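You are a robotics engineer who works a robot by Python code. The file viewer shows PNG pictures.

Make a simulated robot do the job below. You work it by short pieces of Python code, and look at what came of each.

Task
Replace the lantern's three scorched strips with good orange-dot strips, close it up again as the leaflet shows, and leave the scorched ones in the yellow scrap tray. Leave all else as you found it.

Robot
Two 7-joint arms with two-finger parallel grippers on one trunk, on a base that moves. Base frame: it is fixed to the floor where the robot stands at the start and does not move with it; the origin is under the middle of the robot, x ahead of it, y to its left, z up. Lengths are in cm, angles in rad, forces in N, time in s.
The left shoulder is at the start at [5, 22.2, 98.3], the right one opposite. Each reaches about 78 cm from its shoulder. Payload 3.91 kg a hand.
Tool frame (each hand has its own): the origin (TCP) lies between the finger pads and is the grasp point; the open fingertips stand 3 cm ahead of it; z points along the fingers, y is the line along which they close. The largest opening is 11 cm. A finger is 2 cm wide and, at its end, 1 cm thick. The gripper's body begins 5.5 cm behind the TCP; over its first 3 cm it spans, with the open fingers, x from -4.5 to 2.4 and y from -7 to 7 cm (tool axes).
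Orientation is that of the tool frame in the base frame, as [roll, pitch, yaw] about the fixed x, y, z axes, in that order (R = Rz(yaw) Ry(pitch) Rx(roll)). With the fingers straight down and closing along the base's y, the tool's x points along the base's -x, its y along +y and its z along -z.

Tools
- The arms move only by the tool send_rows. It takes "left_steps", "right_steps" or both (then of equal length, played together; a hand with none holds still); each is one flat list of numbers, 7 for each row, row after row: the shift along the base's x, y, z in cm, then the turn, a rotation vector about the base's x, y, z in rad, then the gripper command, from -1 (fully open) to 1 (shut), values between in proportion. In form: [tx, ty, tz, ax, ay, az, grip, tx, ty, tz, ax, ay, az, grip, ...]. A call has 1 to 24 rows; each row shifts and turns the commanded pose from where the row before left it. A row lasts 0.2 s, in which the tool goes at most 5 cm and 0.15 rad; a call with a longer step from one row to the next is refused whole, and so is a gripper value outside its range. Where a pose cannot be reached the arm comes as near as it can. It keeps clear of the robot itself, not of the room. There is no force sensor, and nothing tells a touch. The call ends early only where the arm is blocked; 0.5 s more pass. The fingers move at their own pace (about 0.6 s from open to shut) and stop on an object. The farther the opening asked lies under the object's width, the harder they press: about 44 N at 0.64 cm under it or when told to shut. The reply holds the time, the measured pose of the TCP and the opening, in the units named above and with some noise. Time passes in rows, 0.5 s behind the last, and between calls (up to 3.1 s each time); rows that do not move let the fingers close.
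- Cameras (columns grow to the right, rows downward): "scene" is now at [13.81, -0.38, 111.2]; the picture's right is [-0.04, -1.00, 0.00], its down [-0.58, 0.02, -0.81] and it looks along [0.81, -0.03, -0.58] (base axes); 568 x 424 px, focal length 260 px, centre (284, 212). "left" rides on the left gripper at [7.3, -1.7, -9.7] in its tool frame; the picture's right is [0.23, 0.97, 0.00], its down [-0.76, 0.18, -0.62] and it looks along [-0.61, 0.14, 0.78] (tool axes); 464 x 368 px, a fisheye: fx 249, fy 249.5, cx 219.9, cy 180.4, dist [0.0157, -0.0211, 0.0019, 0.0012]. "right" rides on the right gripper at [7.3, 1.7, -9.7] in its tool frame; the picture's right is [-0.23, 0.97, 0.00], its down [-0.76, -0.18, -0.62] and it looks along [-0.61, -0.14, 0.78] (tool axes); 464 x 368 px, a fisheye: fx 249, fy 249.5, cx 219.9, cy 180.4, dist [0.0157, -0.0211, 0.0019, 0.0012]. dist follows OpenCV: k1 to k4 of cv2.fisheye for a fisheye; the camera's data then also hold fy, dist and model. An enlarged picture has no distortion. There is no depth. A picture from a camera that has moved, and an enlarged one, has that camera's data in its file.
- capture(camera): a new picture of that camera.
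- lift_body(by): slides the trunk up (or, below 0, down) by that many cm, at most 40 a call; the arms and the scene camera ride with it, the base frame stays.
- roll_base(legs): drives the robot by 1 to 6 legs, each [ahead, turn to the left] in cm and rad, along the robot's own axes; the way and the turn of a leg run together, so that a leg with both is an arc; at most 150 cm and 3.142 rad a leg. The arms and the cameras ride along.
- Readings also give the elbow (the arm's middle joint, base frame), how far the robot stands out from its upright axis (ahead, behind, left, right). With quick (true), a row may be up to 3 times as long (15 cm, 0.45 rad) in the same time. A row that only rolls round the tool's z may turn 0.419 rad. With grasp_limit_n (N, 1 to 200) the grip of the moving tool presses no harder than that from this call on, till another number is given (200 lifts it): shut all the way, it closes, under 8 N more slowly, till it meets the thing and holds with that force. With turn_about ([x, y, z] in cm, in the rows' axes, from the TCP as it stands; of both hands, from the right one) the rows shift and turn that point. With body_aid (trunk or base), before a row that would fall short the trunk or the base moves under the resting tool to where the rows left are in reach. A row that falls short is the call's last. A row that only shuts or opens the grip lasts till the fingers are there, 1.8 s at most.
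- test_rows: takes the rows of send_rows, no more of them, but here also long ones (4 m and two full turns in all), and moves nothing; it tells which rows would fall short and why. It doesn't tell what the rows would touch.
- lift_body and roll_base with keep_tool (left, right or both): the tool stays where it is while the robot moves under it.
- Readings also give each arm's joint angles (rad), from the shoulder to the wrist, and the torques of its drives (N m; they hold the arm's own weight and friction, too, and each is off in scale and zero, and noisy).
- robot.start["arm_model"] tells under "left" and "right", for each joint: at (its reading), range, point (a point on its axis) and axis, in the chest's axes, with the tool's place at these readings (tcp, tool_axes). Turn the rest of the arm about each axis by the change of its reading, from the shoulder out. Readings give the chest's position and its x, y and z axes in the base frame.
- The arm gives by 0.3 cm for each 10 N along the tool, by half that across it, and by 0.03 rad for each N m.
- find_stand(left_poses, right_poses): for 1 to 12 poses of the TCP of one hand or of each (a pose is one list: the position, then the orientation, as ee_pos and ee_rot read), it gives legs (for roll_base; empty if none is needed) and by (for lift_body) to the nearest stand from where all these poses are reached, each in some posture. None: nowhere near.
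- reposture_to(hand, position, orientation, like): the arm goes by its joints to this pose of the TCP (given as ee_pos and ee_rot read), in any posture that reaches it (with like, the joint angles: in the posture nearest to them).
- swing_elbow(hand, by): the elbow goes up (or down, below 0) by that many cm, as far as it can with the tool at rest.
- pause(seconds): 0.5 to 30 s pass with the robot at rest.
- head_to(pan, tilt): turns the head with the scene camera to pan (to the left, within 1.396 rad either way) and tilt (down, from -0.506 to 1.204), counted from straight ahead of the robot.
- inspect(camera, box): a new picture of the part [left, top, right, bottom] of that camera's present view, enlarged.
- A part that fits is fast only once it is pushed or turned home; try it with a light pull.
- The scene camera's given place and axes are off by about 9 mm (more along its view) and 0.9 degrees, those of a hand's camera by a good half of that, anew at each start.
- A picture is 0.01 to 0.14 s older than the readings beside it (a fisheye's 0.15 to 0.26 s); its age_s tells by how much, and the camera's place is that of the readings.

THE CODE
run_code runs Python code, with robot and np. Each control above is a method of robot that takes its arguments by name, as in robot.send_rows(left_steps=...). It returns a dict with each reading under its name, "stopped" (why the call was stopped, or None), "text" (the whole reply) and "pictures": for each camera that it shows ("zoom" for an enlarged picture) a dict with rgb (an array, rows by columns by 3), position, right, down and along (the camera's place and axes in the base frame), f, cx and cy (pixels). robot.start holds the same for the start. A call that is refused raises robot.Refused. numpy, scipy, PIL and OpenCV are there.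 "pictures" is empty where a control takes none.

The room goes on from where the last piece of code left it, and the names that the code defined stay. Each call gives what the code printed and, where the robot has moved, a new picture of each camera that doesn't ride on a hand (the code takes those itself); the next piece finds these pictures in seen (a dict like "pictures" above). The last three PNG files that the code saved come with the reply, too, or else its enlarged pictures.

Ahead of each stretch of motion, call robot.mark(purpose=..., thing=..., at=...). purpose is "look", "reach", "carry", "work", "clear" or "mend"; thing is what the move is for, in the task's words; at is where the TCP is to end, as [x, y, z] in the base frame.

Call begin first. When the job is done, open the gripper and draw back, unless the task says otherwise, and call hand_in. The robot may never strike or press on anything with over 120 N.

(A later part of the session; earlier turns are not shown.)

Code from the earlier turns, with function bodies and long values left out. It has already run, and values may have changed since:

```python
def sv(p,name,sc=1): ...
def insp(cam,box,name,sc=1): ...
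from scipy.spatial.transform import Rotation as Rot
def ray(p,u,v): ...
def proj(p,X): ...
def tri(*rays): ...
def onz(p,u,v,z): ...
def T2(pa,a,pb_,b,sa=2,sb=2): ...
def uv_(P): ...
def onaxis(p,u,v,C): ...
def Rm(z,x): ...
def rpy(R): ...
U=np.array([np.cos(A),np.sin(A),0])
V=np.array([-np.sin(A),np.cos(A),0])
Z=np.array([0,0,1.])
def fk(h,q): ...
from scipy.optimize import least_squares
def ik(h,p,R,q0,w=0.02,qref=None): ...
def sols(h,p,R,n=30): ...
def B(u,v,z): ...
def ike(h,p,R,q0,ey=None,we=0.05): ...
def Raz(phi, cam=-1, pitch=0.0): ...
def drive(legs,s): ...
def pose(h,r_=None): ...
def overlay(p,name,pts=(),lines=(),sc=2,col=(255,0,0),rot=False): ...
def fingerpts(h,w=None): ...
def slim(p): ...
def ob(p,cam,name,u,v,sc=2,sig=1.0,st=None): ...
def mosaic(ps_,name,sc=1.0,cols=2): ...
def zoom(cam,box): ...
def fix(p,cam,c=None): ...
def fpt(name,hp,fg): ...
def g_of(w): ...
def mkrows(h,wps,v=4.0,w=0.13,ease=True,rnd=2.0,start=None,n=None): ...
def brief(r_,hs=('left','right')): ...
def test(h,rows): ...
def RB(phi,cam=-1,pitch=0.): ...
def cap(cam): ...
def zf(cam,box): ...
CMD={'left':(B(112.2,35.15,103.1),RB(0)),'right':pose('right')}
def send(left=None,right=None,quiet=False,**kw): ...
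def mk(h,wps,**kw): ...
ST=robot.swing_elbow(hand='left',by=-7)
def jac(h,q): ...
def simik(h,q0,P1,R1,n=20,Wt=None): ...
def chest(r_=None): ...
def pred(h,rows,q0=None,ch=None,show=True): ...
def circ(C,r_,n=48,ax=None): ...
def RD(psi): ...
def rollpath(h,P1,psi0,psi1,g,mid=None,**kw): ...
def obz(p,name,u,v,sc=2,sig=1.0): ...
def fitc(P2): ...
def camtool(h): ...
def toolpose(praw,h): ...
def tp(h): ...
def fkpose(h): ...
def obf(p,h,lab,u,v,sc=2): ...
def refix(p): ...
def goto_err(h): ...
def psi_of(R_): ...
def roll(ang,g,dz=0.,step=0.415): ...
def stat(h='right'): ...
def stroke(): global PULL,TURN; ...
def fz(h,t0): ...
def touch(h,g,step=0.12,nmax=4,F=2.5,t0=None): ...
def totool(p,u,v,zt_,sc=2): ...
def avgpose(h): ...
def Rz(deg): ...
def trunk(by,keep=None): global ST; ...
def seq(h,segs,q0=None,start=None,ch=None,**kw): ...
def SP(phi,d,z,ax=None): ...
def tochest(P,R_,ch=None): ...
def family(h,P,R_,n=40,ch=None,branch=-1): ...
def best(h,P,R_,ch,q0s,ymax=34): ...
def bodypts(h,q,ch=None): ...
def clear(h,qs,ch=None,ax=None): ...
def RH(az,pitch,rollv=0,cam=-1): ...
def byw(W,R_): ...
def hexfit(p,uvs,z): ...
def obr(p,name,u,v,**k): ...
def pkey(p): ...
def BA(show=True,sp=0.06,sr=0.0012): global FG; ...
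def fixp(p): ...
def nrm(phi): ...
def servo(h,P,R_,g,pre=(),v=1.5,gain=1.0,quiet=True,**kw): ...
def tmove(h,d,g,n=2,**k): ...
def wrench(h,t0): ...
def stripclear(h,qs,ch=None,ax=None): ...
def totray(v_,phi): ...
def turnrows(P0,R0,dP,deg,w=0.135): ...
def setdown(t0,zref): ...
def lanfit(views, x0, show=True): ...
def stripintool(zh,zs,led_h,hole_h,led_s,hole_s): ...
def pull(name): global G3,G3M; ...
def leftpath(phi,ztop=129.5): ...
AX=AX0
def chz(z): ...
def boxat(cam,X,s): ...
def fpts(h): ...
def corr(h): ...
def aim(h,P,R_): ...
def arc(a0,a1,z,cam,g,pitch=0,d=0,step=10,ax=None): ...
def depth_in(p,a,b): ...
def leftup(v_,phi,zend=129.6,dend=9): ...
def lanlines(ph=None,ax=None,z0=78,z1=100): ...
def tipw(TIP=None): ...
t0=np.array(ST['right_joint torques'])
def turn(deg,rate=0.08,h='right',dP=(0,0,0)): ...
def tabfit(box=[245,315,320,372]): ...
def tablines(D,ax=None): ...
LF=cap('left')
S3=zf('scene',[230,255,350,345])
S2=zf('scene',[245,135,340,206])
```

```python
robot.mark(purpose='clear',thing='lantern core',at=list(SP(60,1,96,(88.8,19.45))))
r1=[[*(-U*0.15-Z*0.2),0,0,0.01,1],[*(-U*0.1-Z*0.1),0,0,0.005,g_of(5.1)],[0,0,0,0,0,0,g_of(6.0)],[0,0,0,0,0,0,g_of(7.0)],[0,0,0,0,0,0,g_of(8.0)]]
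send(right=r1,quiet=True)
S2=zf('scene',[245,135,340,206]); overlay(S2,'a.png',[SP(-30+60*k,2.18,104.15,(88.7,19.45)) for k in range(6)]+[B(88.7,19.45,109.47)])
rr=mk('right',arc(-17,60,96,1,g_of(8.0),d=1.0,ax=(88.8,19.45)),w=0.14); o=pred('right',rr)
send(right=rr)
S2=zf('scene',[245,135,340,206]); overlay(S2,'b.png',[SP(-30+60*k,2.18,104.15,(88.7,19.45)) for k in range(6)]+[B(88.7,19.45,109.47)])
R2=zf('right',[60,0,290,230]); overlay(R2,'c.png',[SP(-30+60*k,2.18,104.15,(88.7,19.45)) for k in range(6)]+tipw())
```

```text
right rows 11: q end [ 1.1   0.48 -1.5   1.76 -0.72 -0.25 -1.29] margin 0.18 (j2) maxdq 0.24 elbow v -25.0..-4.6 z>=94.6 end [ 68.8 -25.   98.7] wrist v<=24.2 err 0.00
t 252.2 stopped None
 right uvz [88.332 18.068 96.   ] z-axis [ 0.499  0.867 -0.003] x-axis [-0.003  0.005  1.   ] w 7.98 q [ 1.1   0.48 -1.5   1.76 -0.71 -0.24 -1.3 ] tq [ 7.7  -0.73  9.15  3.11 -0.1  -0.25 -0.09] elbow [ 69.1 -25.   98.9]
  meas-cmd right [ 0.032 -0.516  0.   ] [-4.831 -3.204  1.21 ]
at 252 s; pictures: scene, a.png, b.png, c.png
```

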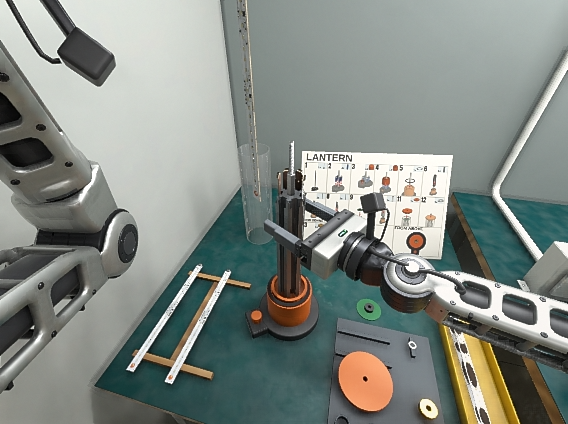

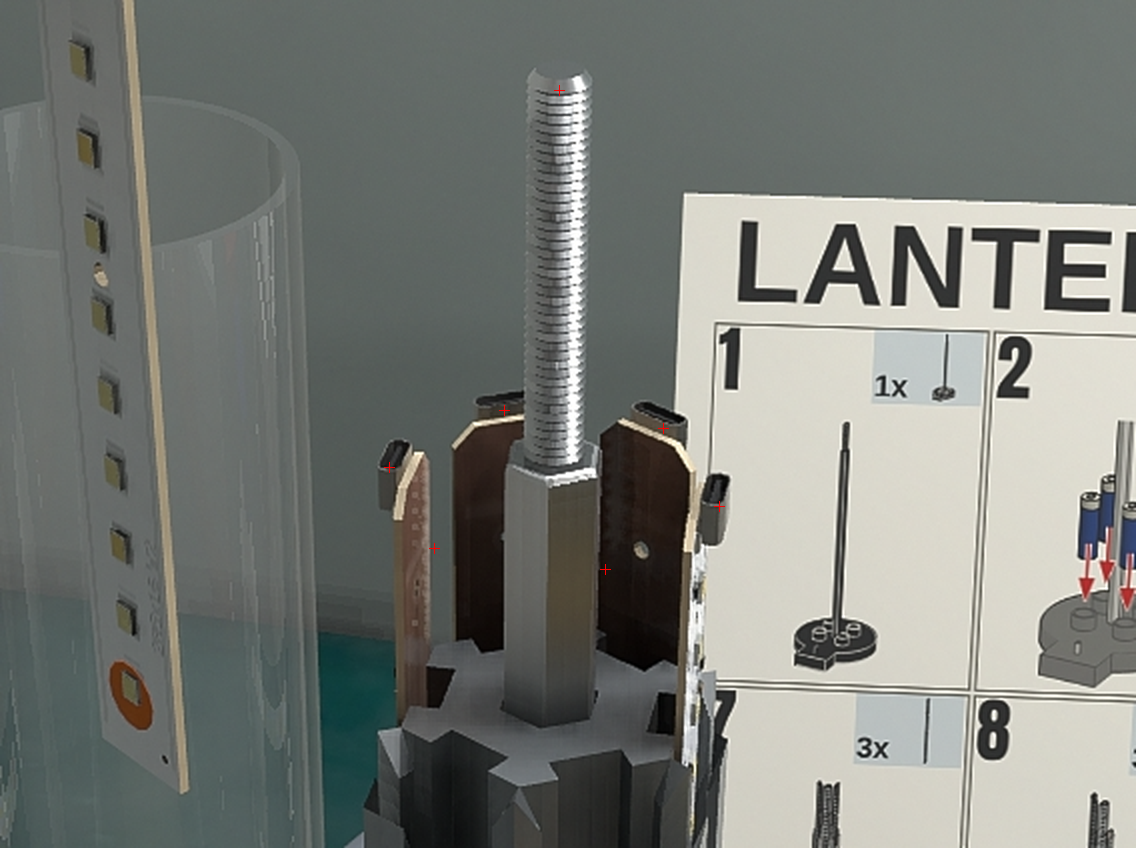

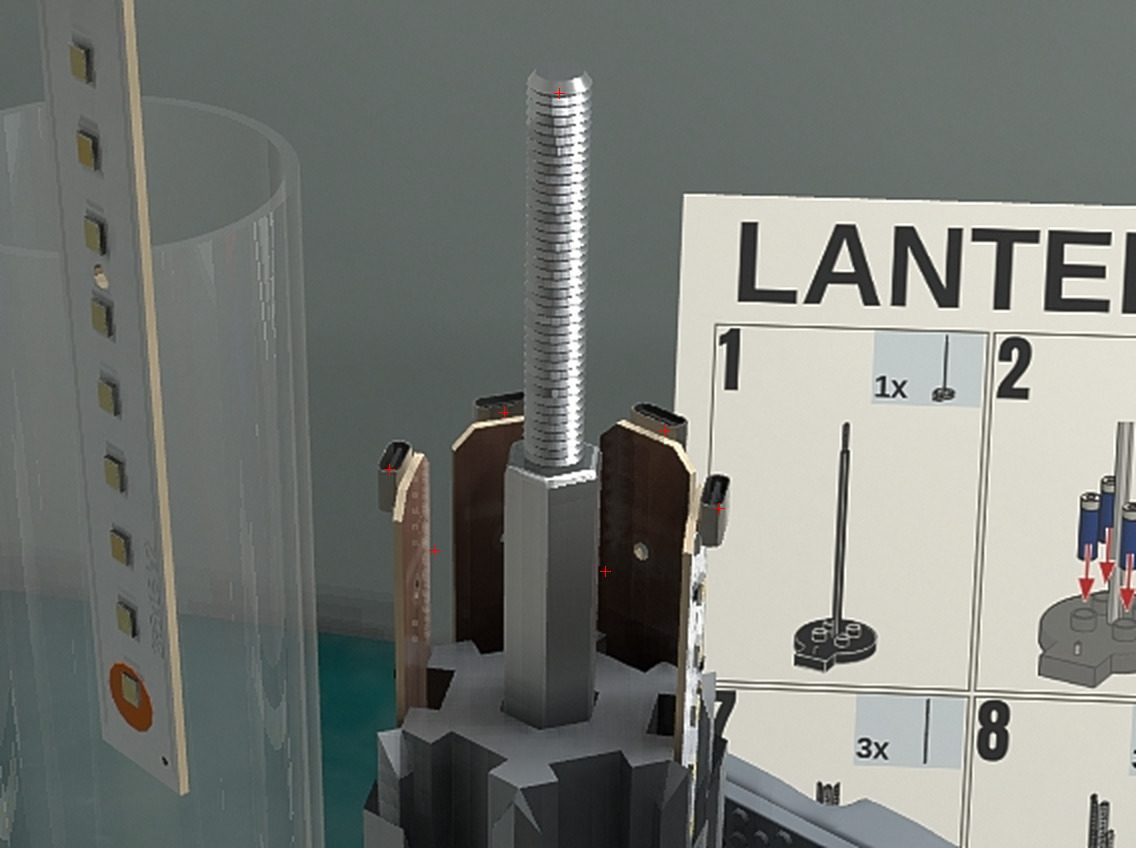

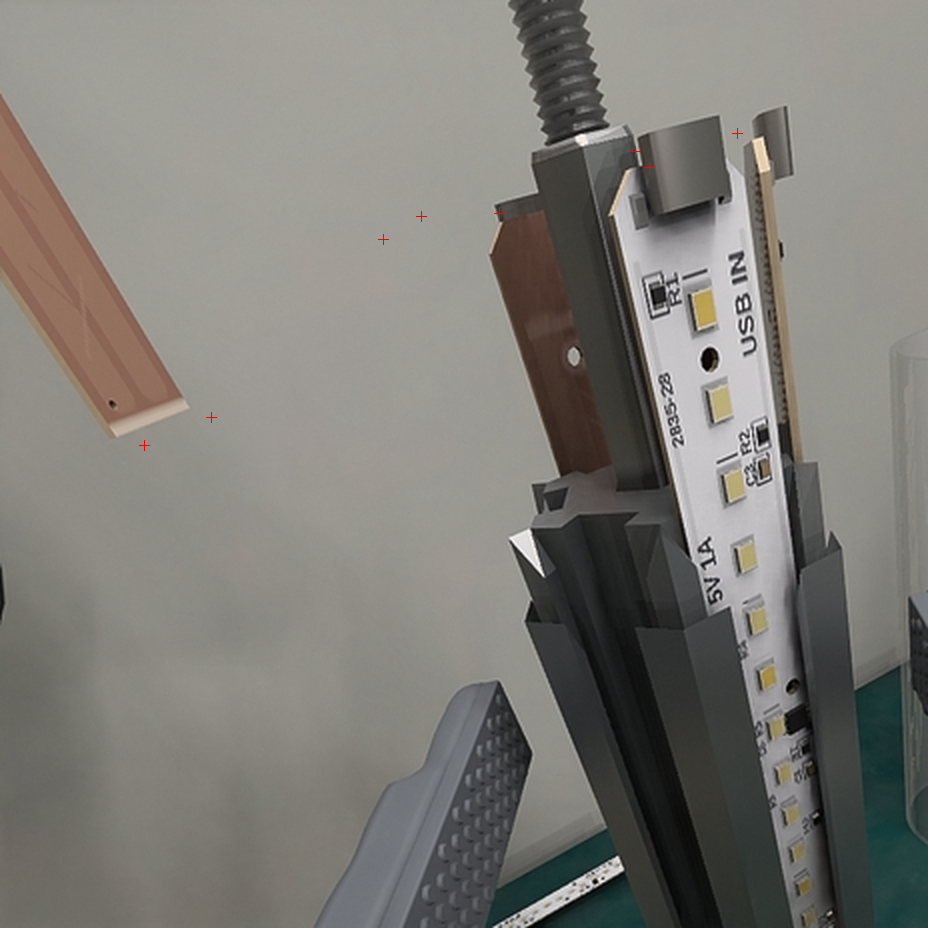

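```python
def feat(w,k):
    ax=w[:2]
    if k=='rod': return B(w[0],w[1],109.47+w[3])
    t,i=k; ph=w[2]+60*i
    if t=='u': return SP(ph,2.16,104.15+w[3],ax)
    if t=='h': return SP(ph,1.98,102.13+w[3],ax)
    if t=='hb': return SP(ph,1.90,102.13+w[3],ax)
    if t=='hB': return SP(ph,1.98,102.13-4.76+w[3],ax)+nrm(ph+90)*0.45
def jointfit(views,x0,tip0=None,show=True):
    """views: (pic,{feature:(u,v)},{+1/-1:(u,v)} tip face corners; +1 = corner on the side of growing azimuth)"""
    nv=len(views); Rl=tp('left')[1]; ey=Rl[:,1]*np.sign(Rl[:,1]@nrm(x0[2]+90))
    tip0=np.mean(tipw(),0) if tip0 is None else tip0
    def f(x):
        r=[]
        for j,(p,d,t) in enumerate(views):
            dp=x[7+3*j:10+3*j]
            for X,a,s in [(feat(x,k),a,0.04) for k,a in d.items()]+[(x[4:7]+ey*0.8*k,a,0.02) for k,a in t.items()]:
                r+=list((proj(p,X-dp)*2-a)/2/p['f']*np.linalg.norm(X-p['position'])/s)
            r+=list(dp/(0.08 if p['cam']=='scene' else 0.18))
        return np.r_[r,x[3]/0.06,(x[4:7]-tip0)/0.5]
    s=least_squares(f,np.r_[x0,0,tip0,np.zeros(3*nv)]); x=s.x; d=x[4:7]-B(x[0],x[1],x[3])
    loc=np.array([d@nrm(x[2]),d@nrm(x[2]+90),d[2]])
    if show: print('axis',x[:2],'phi %.2f dz %.2f'%(x[2],x[3]),'tip (radial,lateral,z)',loc,'tip-model',uv_(x[4:7]-tip0),'cam shifts',[uv_(x[7+3*j:10+3*j]) for j in range(nv)],'max',np.abs(s.fun).max().round(1))
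    return x,loc
x,loc=jointfit([(S2,{('u',-1):(396,454),('u',-2):(502,402),('u',3):(659,414),('u',2):(717,491),'rod':(560,76),('hb',3):(641,551)},{1:(181,793),-1:(104,738)}),
                (R2,{('h',2):(710,358),('hb',-2):(574,356),('hB',2):(793,687)},{1:(111,437),-1:(185,409)})],[89.2,19.5,-30])
AX=x[:2].copy(); PH=x[2]
for nm,a,b in (('wedge top',(512,541),(407,733)),):
    pass
def lanmove(loc,want,phi):
    return nrm(phi)*(want[0]-loc[0])+nrm(phi+90)*(want[1]-loc[1])+Z*(want[2]-loc[2])
P_,R_=tp('left'); print(uv_(P_),uv_(R_[:,0]),uv_(R_[:,2]))
```

```text
axis [87.795 18.828] phi -11.59 dz 0.24 tip (radial,lateral,z) [  5.815  -2.985 102.655] tip-model [-0.717 -0.461  0.151] cam shifts [array([-0.062, -0.163, -0.34 ]), array([-0.418, -0.348, -0.046])] max 15.9
[ 81.275  24.899 129.605] [ 0.003 -0.003 -1.   ] [ 0.821 -0.571  0.004]
at 252 s; pictures: none, as the robot has not moved
```

```python
x,loc=jointfit([(S2,{('u',-1):(396,454),('u',-2):(502,402),('u',3):(659,414),('u',2):(717,491),'rod':(560,76),('hb',3):(641,551)},{1:(181,793),-1:(104,738)}),
                (R2,{('h',2):(710,358),('hb',-1):(574,356),('hB',2):(793,687)},{1:(111,437),-1:(185,409)})],[89.2,19.5,-30])
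AX=x[:2].copy(); PH=x[2]
def shifted(p,dp): q=dict(p); q['position']=p['position']+dp; return q
S2s=shifted(S2,x[7:10]); R2s=shifted(R2,x[10:13])
def slotlines(ph,z0,z1=None):
    c=B(*AX,0); n_=nrm(ph); t_=nrm(ph+90)
    return [[c+n_*a+t_*b+Z*z0 for a,b in ((1.98,-.8),(1.98,.8),(1.85,.8),(1.85,-.8),(1.98,-.8))]]
S4=zf('scene',[268,180,316,216]); overlay(shifted(S4,x[7:10]),'a.png',[],slotlines(PH,100.4)+slotlines(PH+60,100.4))
R4=zf('right',[170,100,260,190]); overlay(shifted(R4,x[10:13]),'b.png',[],slotlines(PH,100.4)+slotlines(PH+60,100.4))
```

```text
axis [89.207 19.529] phi -28.21 dz -0.00 tip (radial,lateral,z) [  7.031  -0.455 102.852] tip-model [-0.19  -0.127  0.103] cam shifts [array([-0.01 , -0.021,  0.029]), array([ 0.071,  0.117, -0.125])] max 1.4
at 252 s; pictures: a.png, b.png
```

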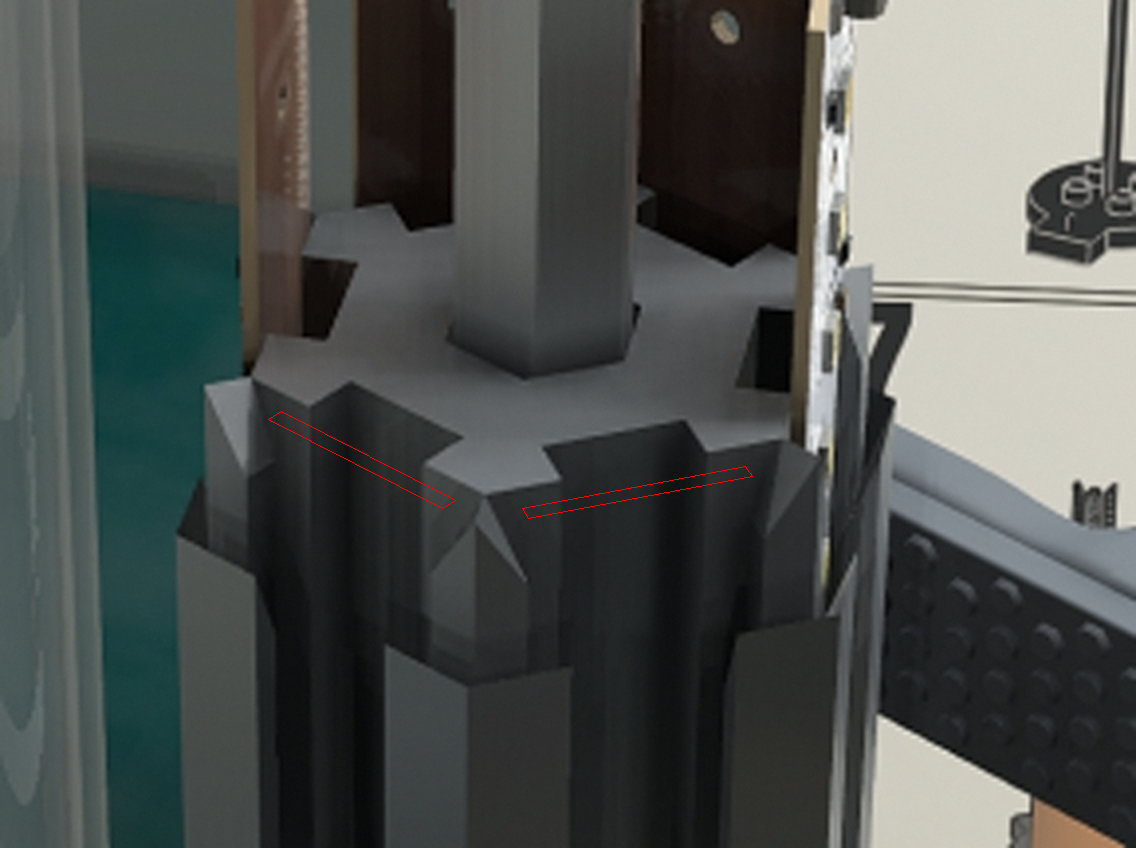

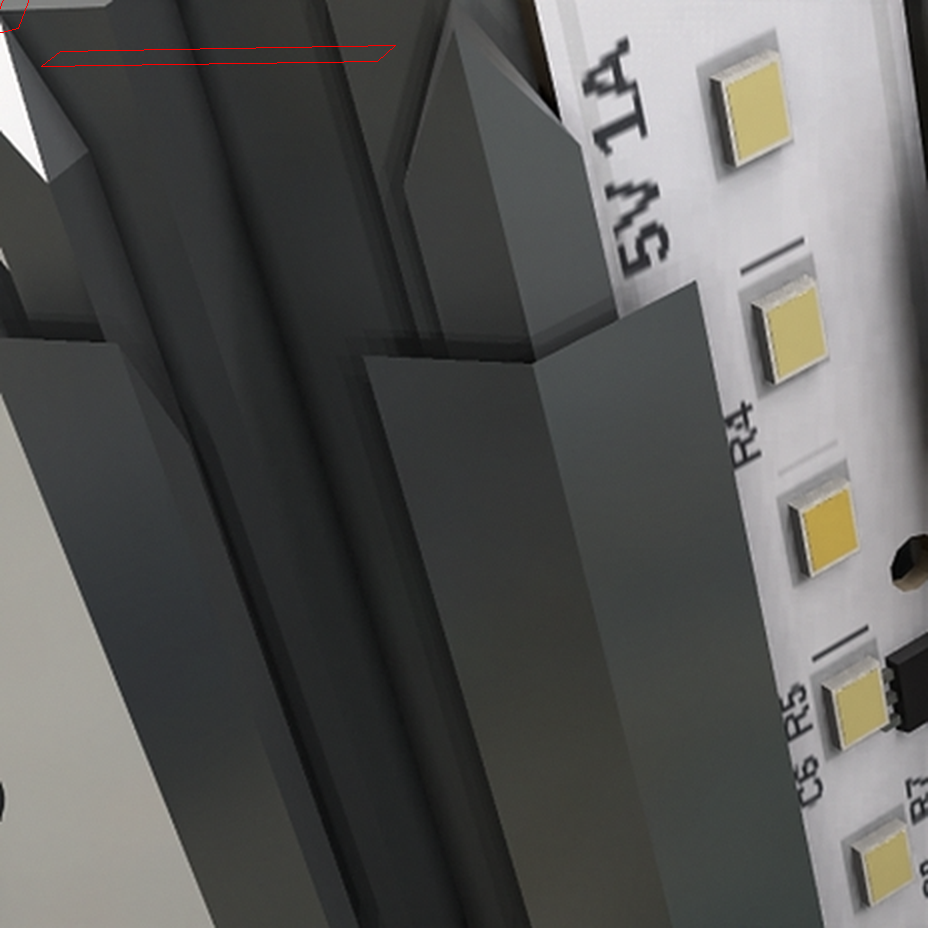

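```python
def tipgo(x,want,phi=None,tilt=np.zeros(3),v=2.0,n=None,via=None):
    """left hand: bring the measured tip x[4:7] to 'want' in slot axes, hand turned to the slot"""
    phi=x[2] if phi is None else phi
    Pm,Rm_=corr('left'); Tt=Rm_.T@(x[4:7]-Pm)
    Rn=Rot.from_rotvec(tilt).as_matrix()@RB(phi)
    tw=B(x[0],x[1],x[3])+nrm(phi)*want[0]+nrm(phi+90)*want[1]+Z*want[2]
    Pn=tw-Rn@Tt
    dR=Rn@Rm_.T
    return mk('left',[(CMD['left'][0]+(Pn-Pm),dR@CMD['left'][1],1)],v=v,n=n),Tt
rl,Tt=tipgo(x,(2.2,0,101.15)); print(Tt); o=pred('left',rl)
robot.mark(purpose='carry',thing='good orange-dot strip into its slot',at=list(SP(PH,4.5,102.45)))
send(left=rl,grasp_limit_n=15)
def look2():
    global S4,R4
    S4=zf('scene',[262,160,326,208]); overlay(S4,'a.png',tipw(),slotlines(PH,100.65))
    R4=zf('right',[140,25,270,155]); overlay(R4,'b.png',tipw(),slotlines(PH,100.65))
look2()
```

```text
[26.758 -0.208  2.435]
left rows 4: q end [ 1.12  0.27 -0.16  2.24  0.64 -1.58  0.33] margin 0.24 (j4) maxdq 0.09 elbow v 38.9..40.3 z>=100.1 end [ 71.1  38.9 100.1] wrist v<=34.9 err 0.00
t 253.5 stopped None
 left uvz [ 85.064  22.007 127.87 ] z-axis [ 0.879 -0.476  0.003] x-axis [ 0.002 -0.002 -1.   ] w 1.51 q [ 1.12  0.27 -0.16  2.24  0.64 -1.58  0.34] tq [11.63  0.23  3.49 -0.28 -0.25  0.88  0.11] elbow [ 71.1  39.  100.2]
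  meas-cmd left [ 0.024  0.332 -0.038] [-4.284 -5.192 -1.428]
at 253 s; pictures: scene, a.png, b.png
```

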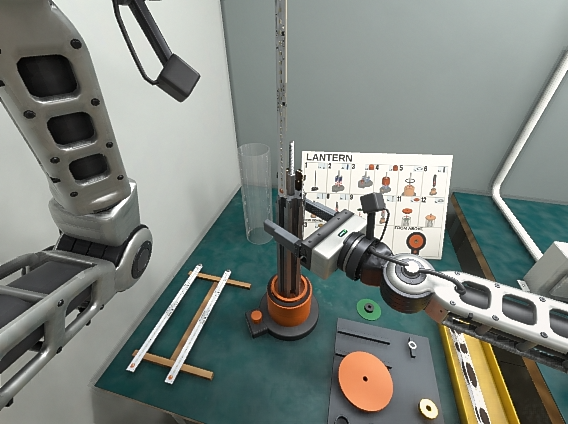

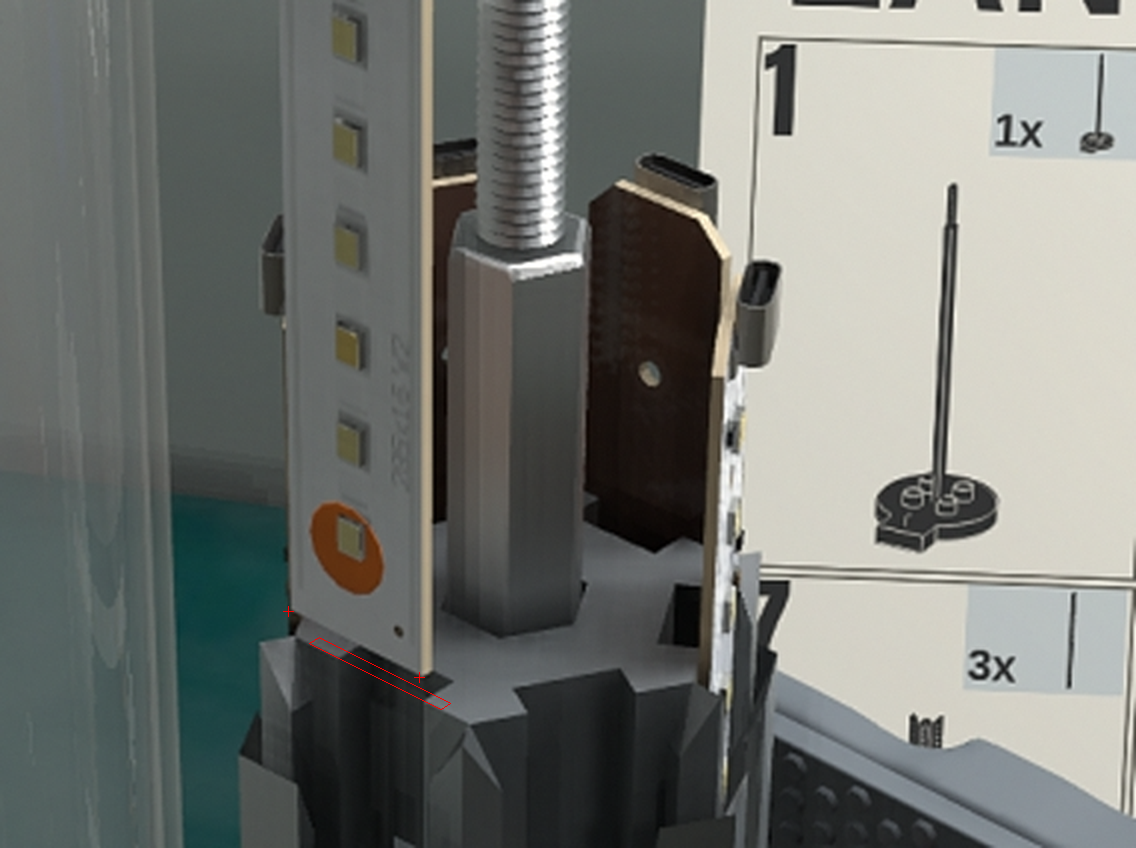

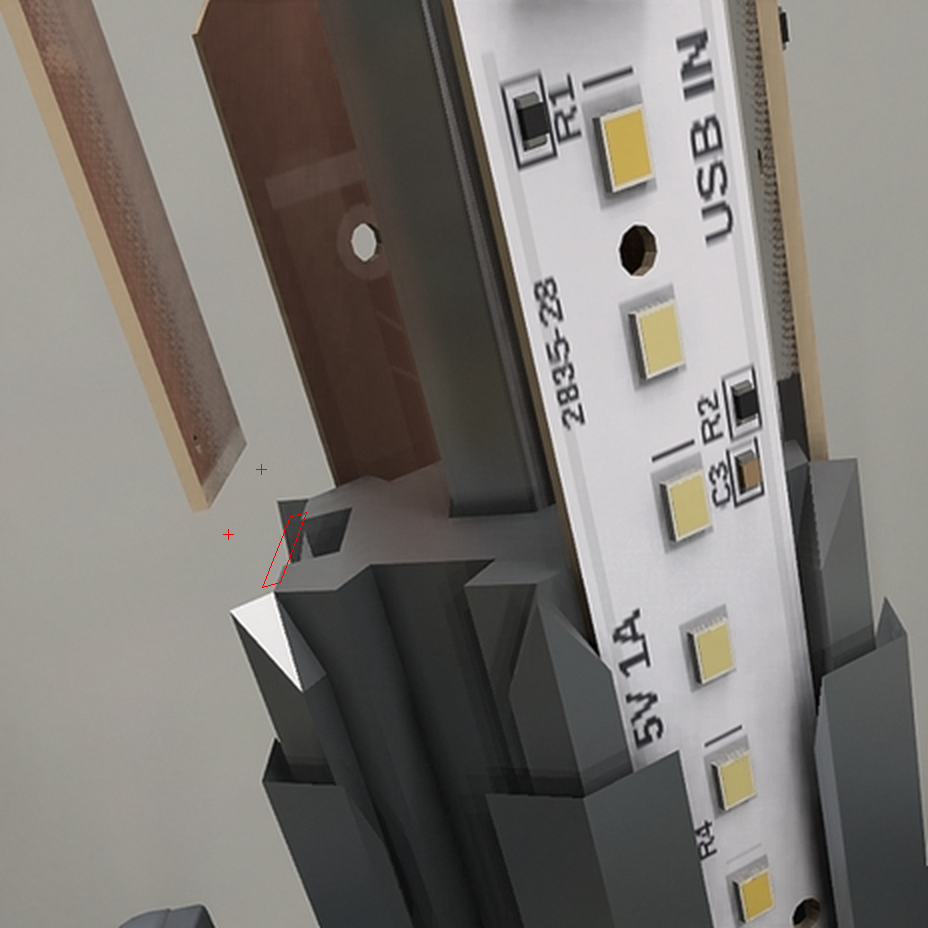

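```python
_feat=feat
def feat(w,k):
    if k!='rod' and k[0]=='v': return SP(w[2]+60*k[1]+30,2.1,100.65+w[3],w[:2])
    return _feat(w,k)
x,loc=jointfit([(S4,{('u',3):(676,171),('u',2):(762,281),('hb',3):(650,374),('v',0):(466,721),('v',-1):(296,636),('v',1):(719,682)},{1:(422,676),-1:(291,609)}),
                (R4,{('h',2):(638,250),('hb',-1):(365,242),('hB',2):(806,913),('v',0):(274,591),('v',1):(540,585)},{1:(194,511),-1:(238,442)})],[*AX,PH])
overlay(shifted(S4,x[7:10]),'a.png',[feat(x,('v',k)) for k in range(6)]); overlay(shifted(R4,x[10:13]),'b.png',[feat(x,('v',k)) for k in range(6)])
```

```text
axis [89.047 19.49 ] phi -27.59 dz 0.02 tip (radial,lateral,z) [  2.194  -0.034 101.186] tip-model [-0.289 -0.114  0.2  ] cam shifts [array([ 0.025, -0.007, -0.029]), array([-0.127,  0.004, -0.064])] max 5.2
at 253 s; pictures: a.png, b.png
```

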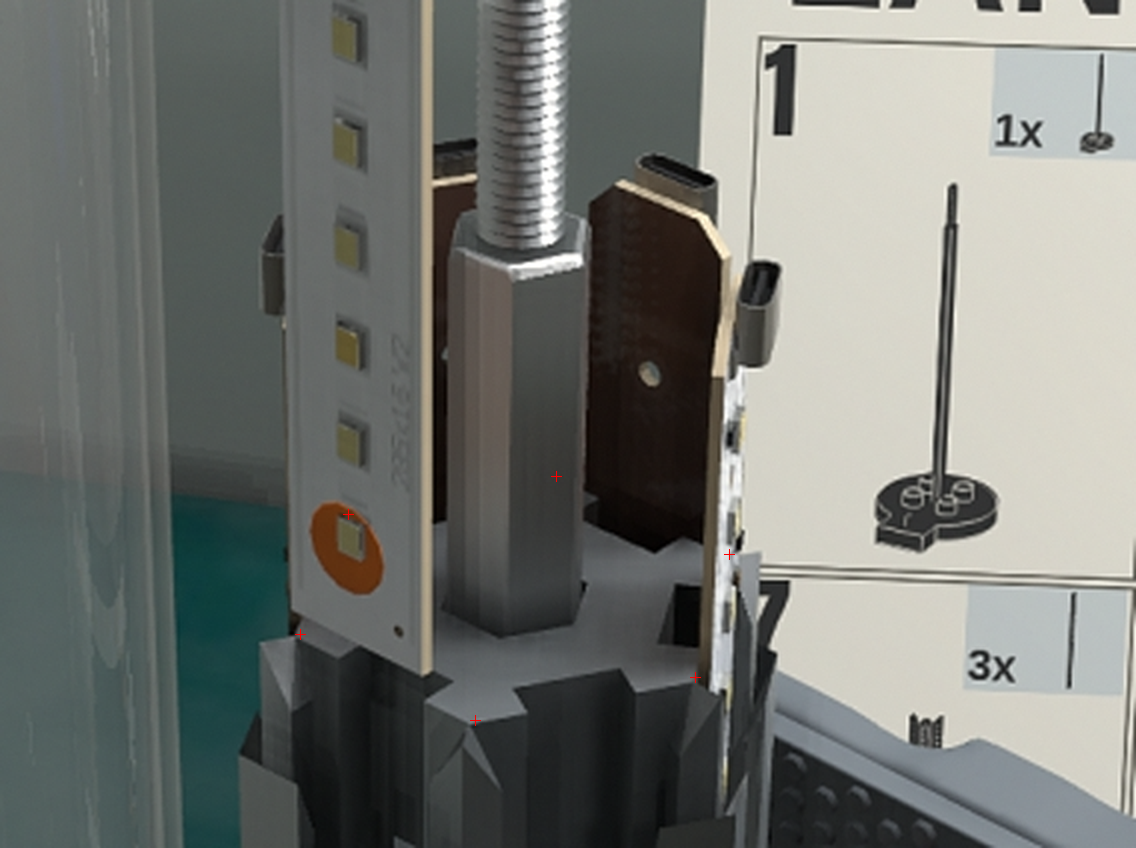

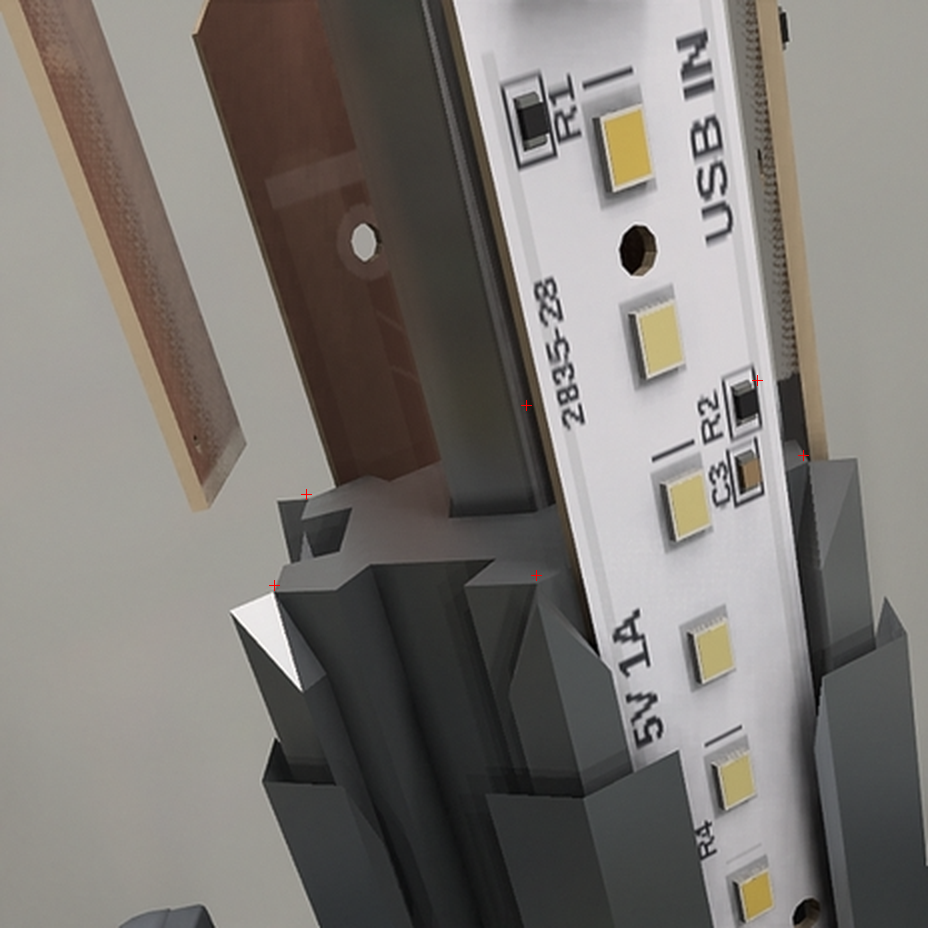

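```python
robot.mark(purpose='work',thing='slide the good strip into its slot',at=list(SP(PH,4.5,102.45)))
t0=np.array(ST['left_joint torques'])
send(left=mk('left',[(CMD['left'][0]-nrm(PH)*0.1+nrm(PH+90)*0.03-Z*1.55,None,1)],n=3),grasp_limit_n=15)
S4=zf('scene',[262,172,326,220]); overlay(S4,'a.png')
R4=zf('right',[150,60,260,170]); overlay(R4,'b.png')
```

```text
t 254.4 stopped None
 left uvz [ 85.177  21.844 126.33 ] z-axis [ 0.881 -0.473  0.005] x-axis [ 0.004 -0.003 -1.   ] w 1.51 q [ 1.05  0.28 -0.16  2.27  0.63 -1.55  0.33] tq [10.6  -0.16  2.9   0.32 -0.43  0.87  0.18] elbow [70.7 39.  98.6]
  meas-cmd left [ 0.063  0.242 -0.028] [-5.248 -6.976  1.571]
at 254 s; pictures: scene, a.png, b.png
```

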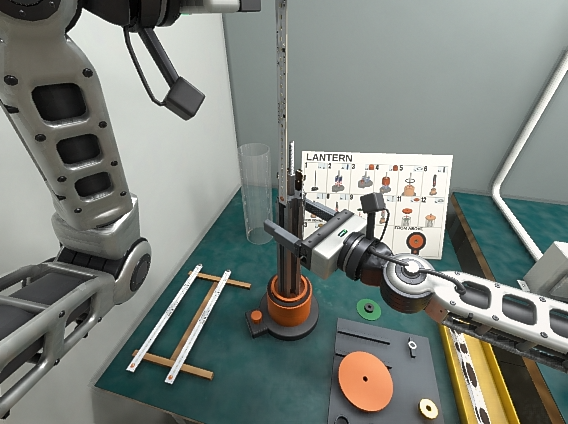

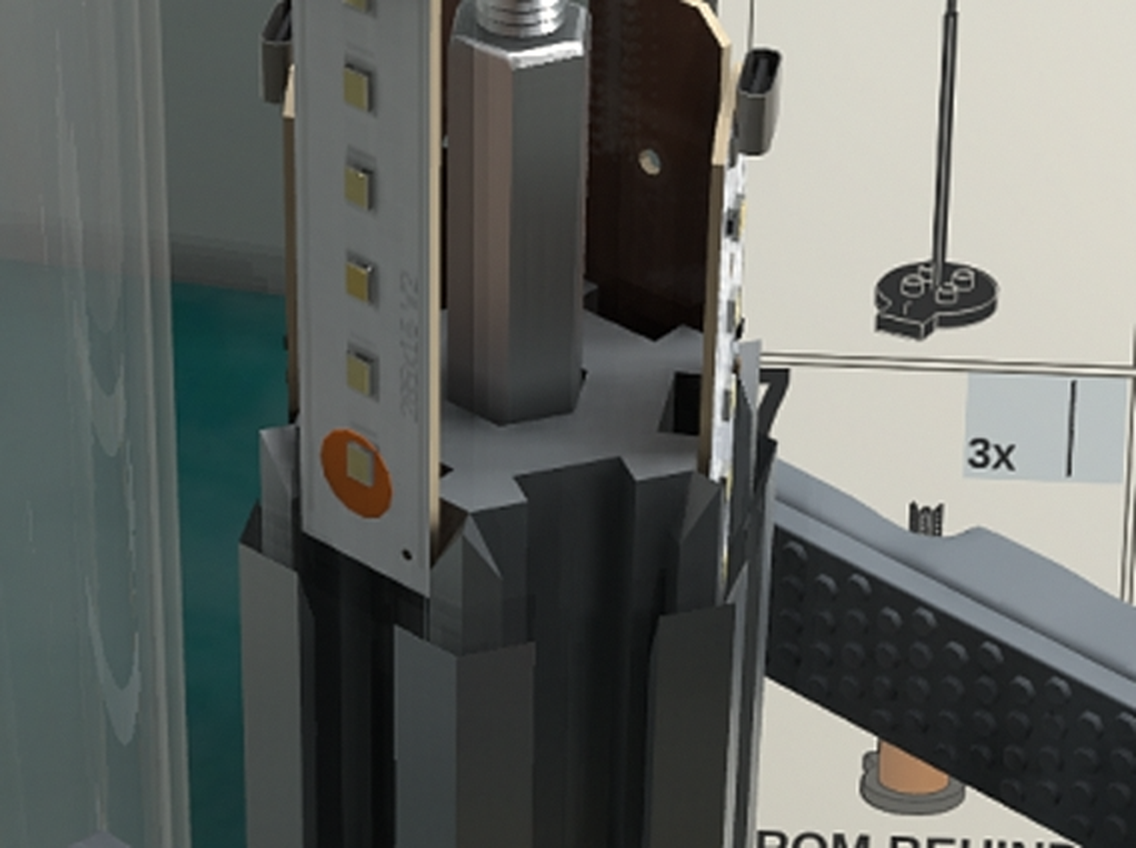

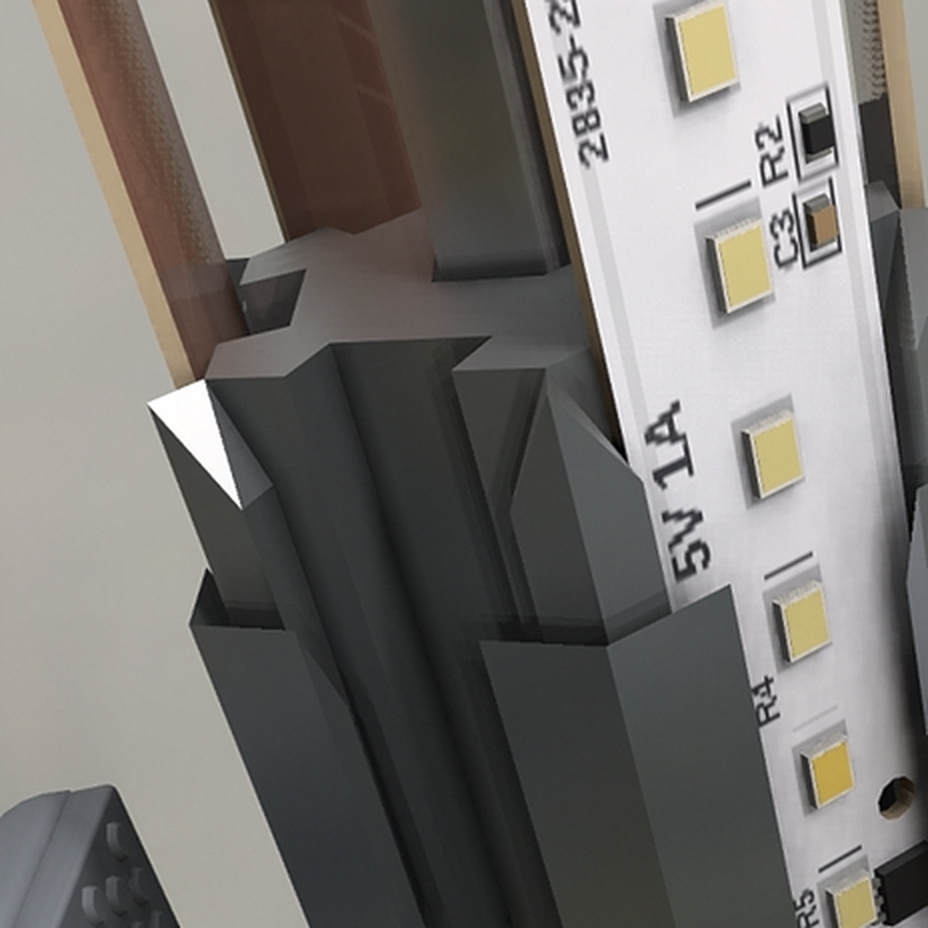

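```python
def inslot(h='left'):
    Pm,Rm_=corr(h); d=Pm-B(*AX,0); e=Rm_[:,0]
    print('TCP radial %.2f lateral %.2f z %.2f | x-axis rad %.4f lat %.4f | yaw %.1f'%(d@nrm(PH),d@nrm(PH+90),d[2],e@nrm(PH),e@nrm(PH+90),np.degrees(np.arctan2(-Rm_[:,2]@nrm(PH+90),-Rm_[:,2]@nrm(PH)))),'F',np.round(wrench(h,t0),1))
inslot()
def piv(drad,dlat,L=26.5):   # move the top by (drad,dlat) about the tip
    d=nrm(PH)*drad+nrm(PH+90)*dlat; return d,Rot.from_rotvec(np.cross(Z,d)/L).as_matrix()
d,dR=piv(-0.03,0.12)
send(left=mk('left',[(CMD['left'][0]+d-nrm(PH)*0.06-Z*4,dR@CMD['left'][1],1)],n=5),grasp_limit_n=15)
inslot()
S4=zf('scene',[255,150,335,240]); overlay(S4,'a.png')
R4=zf('right',[130,30,270,170]); overlay(R4,'b.png')
LF=zf('left',[170,30,300,160]); overlay(LF,'c.png',rot=True)
```

```text
TCP radial 4.53 lateral -0.22 z 126.34 | x-axis rad -0.0040 lat 0.0017 | yaw -0.1 F [-0.4  0.1  0.4]
t 255.7 stopped None
 left uvz [ 85.026  21.627 122.14 ] z-axis [ 0.879 -0.476 -0.002] x-axis [ 0.001  0.007 -1.   ] w 1.51 q [ 0.9   0.3  -0.17  2.34  0.59 -1.47  0.31] tq [11.08  0.56  3.29  0.55 -0.39  0.8   0.16] elbow [68.1 39.8 94.7]
  meas-cmd left [-0.111  0.174 -0.218] [-0.284 -3.071 -1.447]
TCP radial 4.46 lateral 0.12 z 122.34 | x-axis rad 0.0014 lat -0.0070 | yaw -0.2 F [-0.6 -0.2  2.8]
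at 256 s; pictures: scene, a.png, b.png, c.png
```

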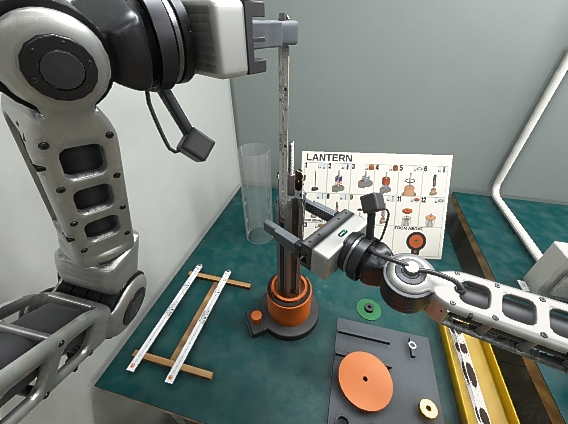

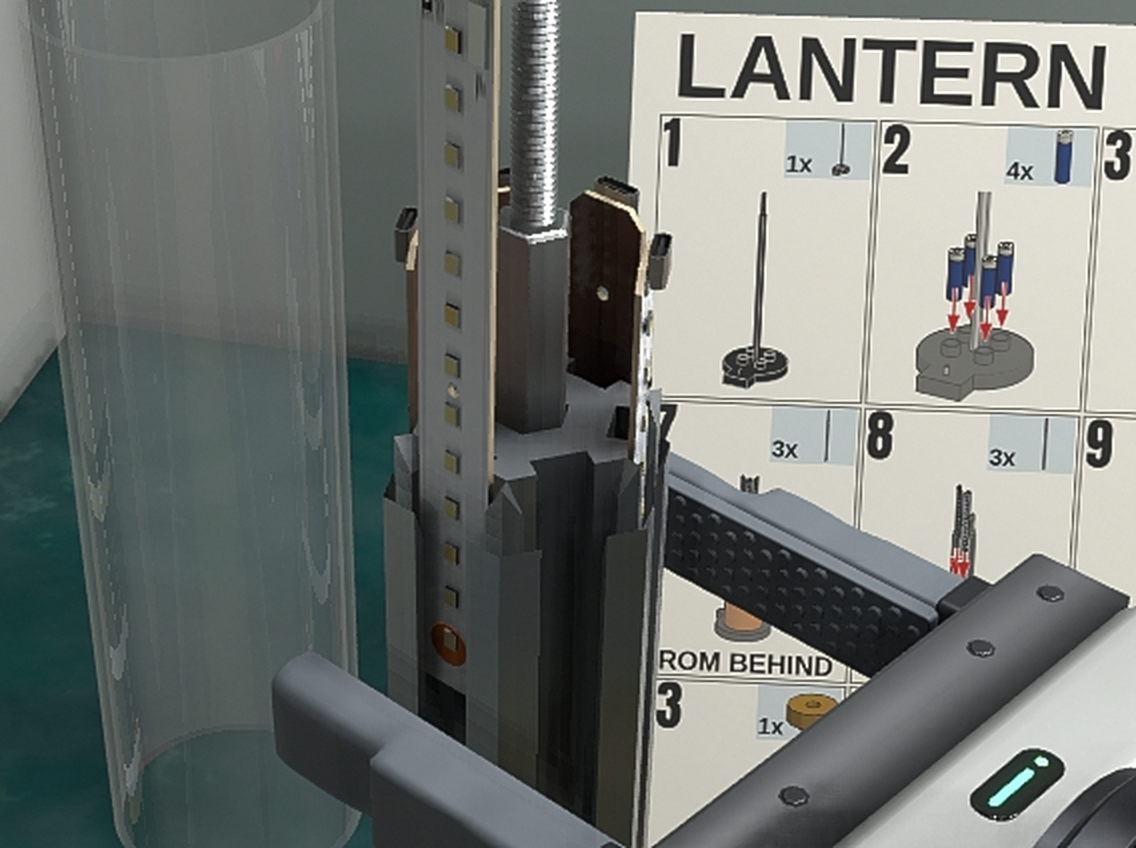

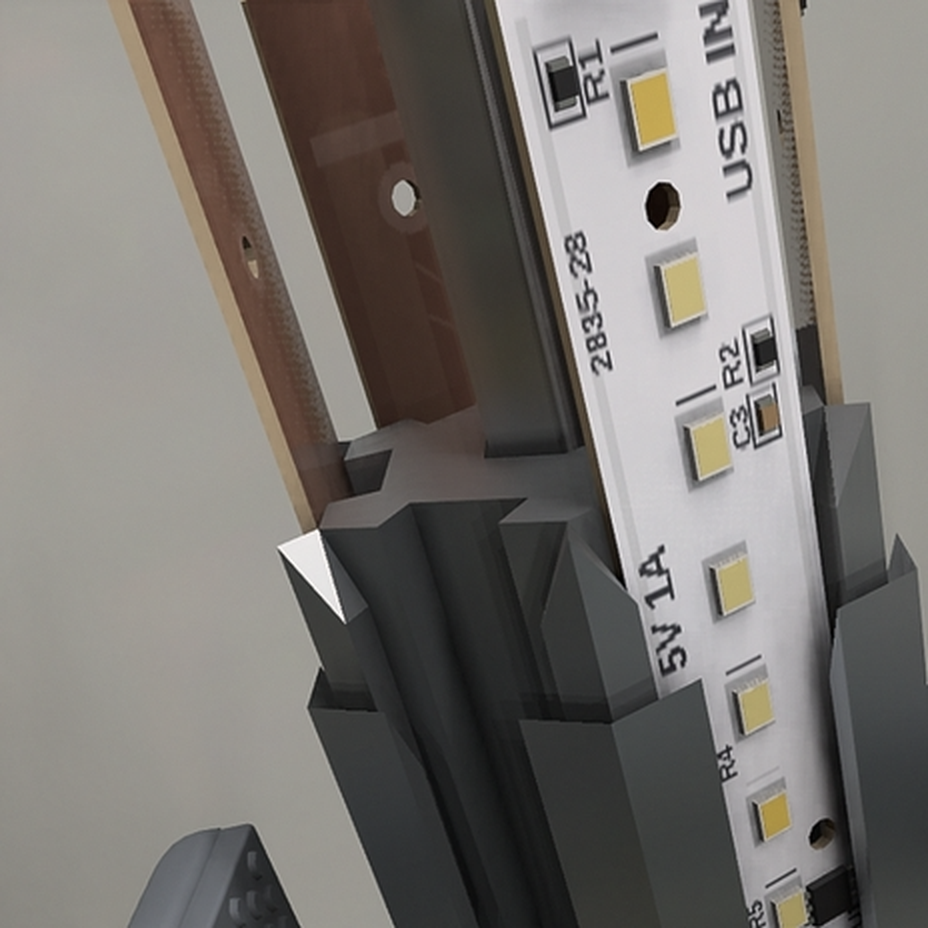

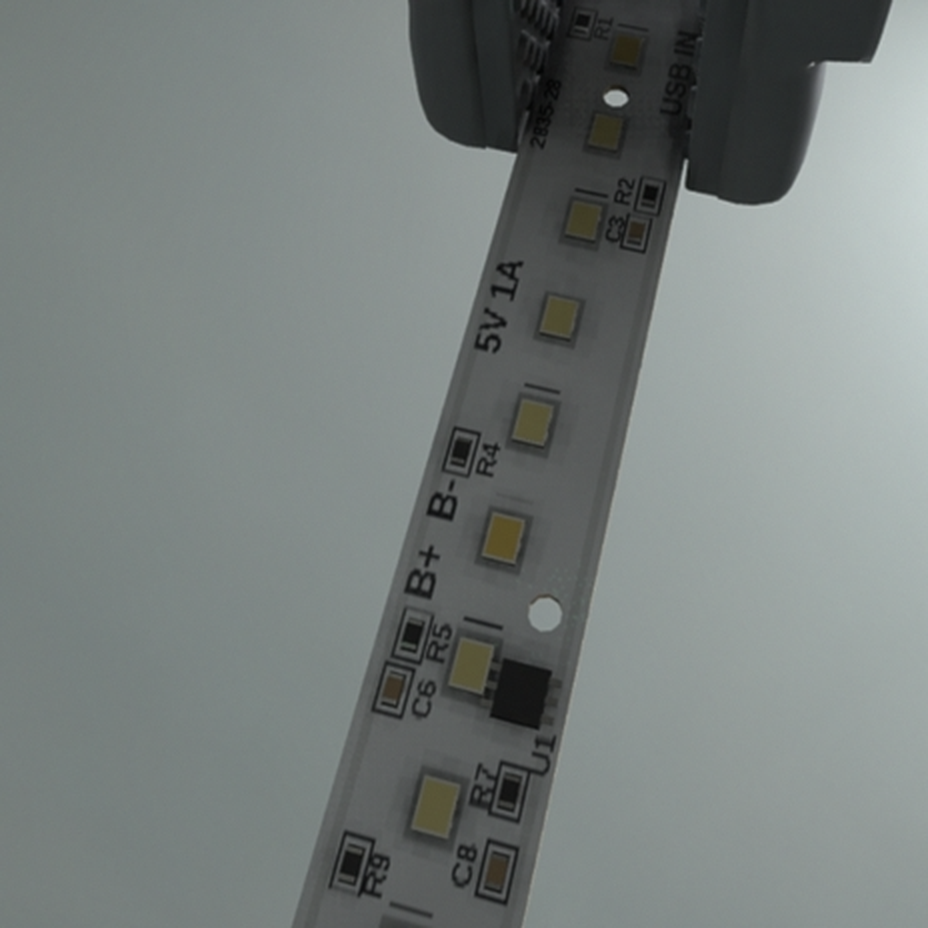

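```python
print(test('left',[[0,0,-2,0,0,0,1]]*10))
d,dR=piv(0.0,-0.09,L=22)
send(left=mk('left',[(CMD['left'][0]+d-Z*2,dR@CMD['left'][1],1),(CMD['left'][0]+d-Z*9,None,1)],v=2.0),grasp_limit_n=15)
inslot()
LF=zf('left',[170,30,300,160]); overlay(LF,'c.png',rot=True)
```

```text
every row is in reach
t 257.4 stopped None
 left uvz [ 85.153  21.767 113.25 ] z-axis [ 0.88  -0.475 -0.001] x-axis [ 0.002  0.006 -1.   ] w 1.51 q [ 0.51  0.31 -0.16  2.43  0.51 -1.2   0.2 ] tq [ 8.74  0.96  3.34  2.17 -0.19  0.75  0.16] elbow [59.9 40.2 87.5]
  meas-cmd left [-0.026  0.235 -0.108] [ 2.146 -5.62  -0.44 ]
TCP radial 4.52 lateral 0.04 z 113.24 | x-axis rad 0.0021 lat -0.0070 | yaw -0.2 F [-2.   1.1 10.7]
at 257 s; pictures: scene, c.png
```

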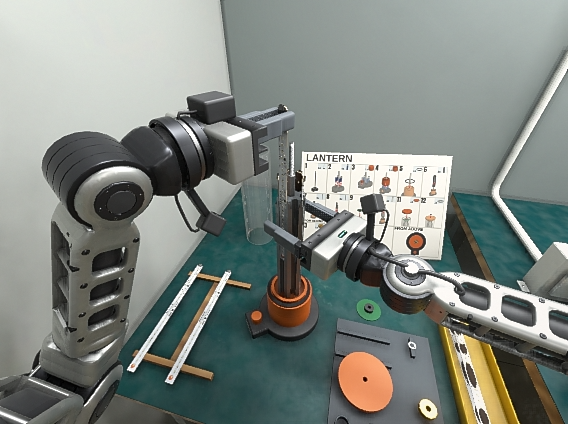

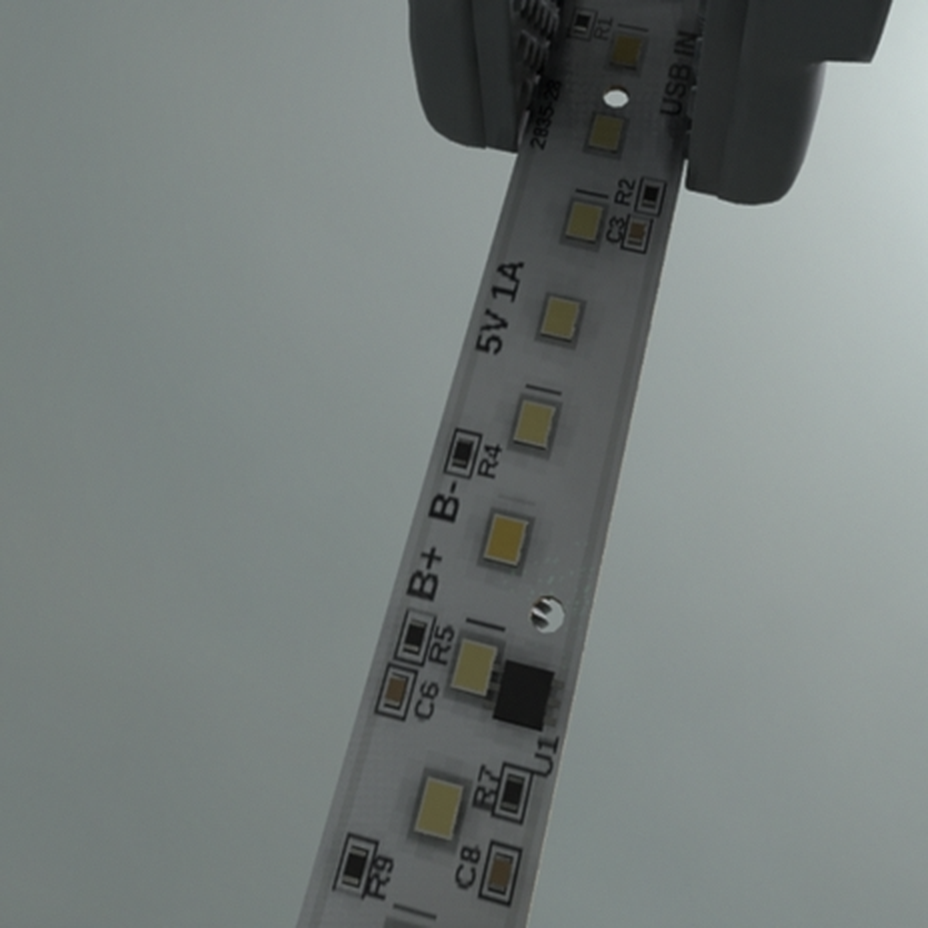

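```python
send(left=mk('left',[(CMD['left'][0]-Z*8,None,1)],v=2.0),grasp_limit_n=15)
t0=np.array(ST['left_joint torques']); inslot()
LF=zf('left',[150,70,310,230]); overlay(LF,'c.png',rot=True)
R4=zf('right',[60,0,290,230]); overlay(R4,'b.png')
S4=zf('scene',[250,135,340,215]); overlay(S4,'a.png')
```

```text
t 259.0 stopped None
 left uvz [ 85.063  21.61  105.26 ] z-axis [ 0.879 -0.477 -0.001] x-axis [ 0.002  0.006 -1.   ] w 1.51 q [ 0.19  0.34 -0.18  2.41  0.46 -0.89  0.09] tq [ 7.11  1.    3.17  3.64 -0.07  0.73  0.15] elbow [51.9 41.2 84.1]
  meas-cmd left [-0.116  0.078 -0.098] [ 3.1   -5.907 -2.443]
TCP radial 4.53 lateral -0.01 z 105.34 | x-axis rad 0.0008 lat -0.0062 | yaw -0.2 F [0. 0. 0.]
at 259 s; pictures: scene, c.png, b.png, a.png
```

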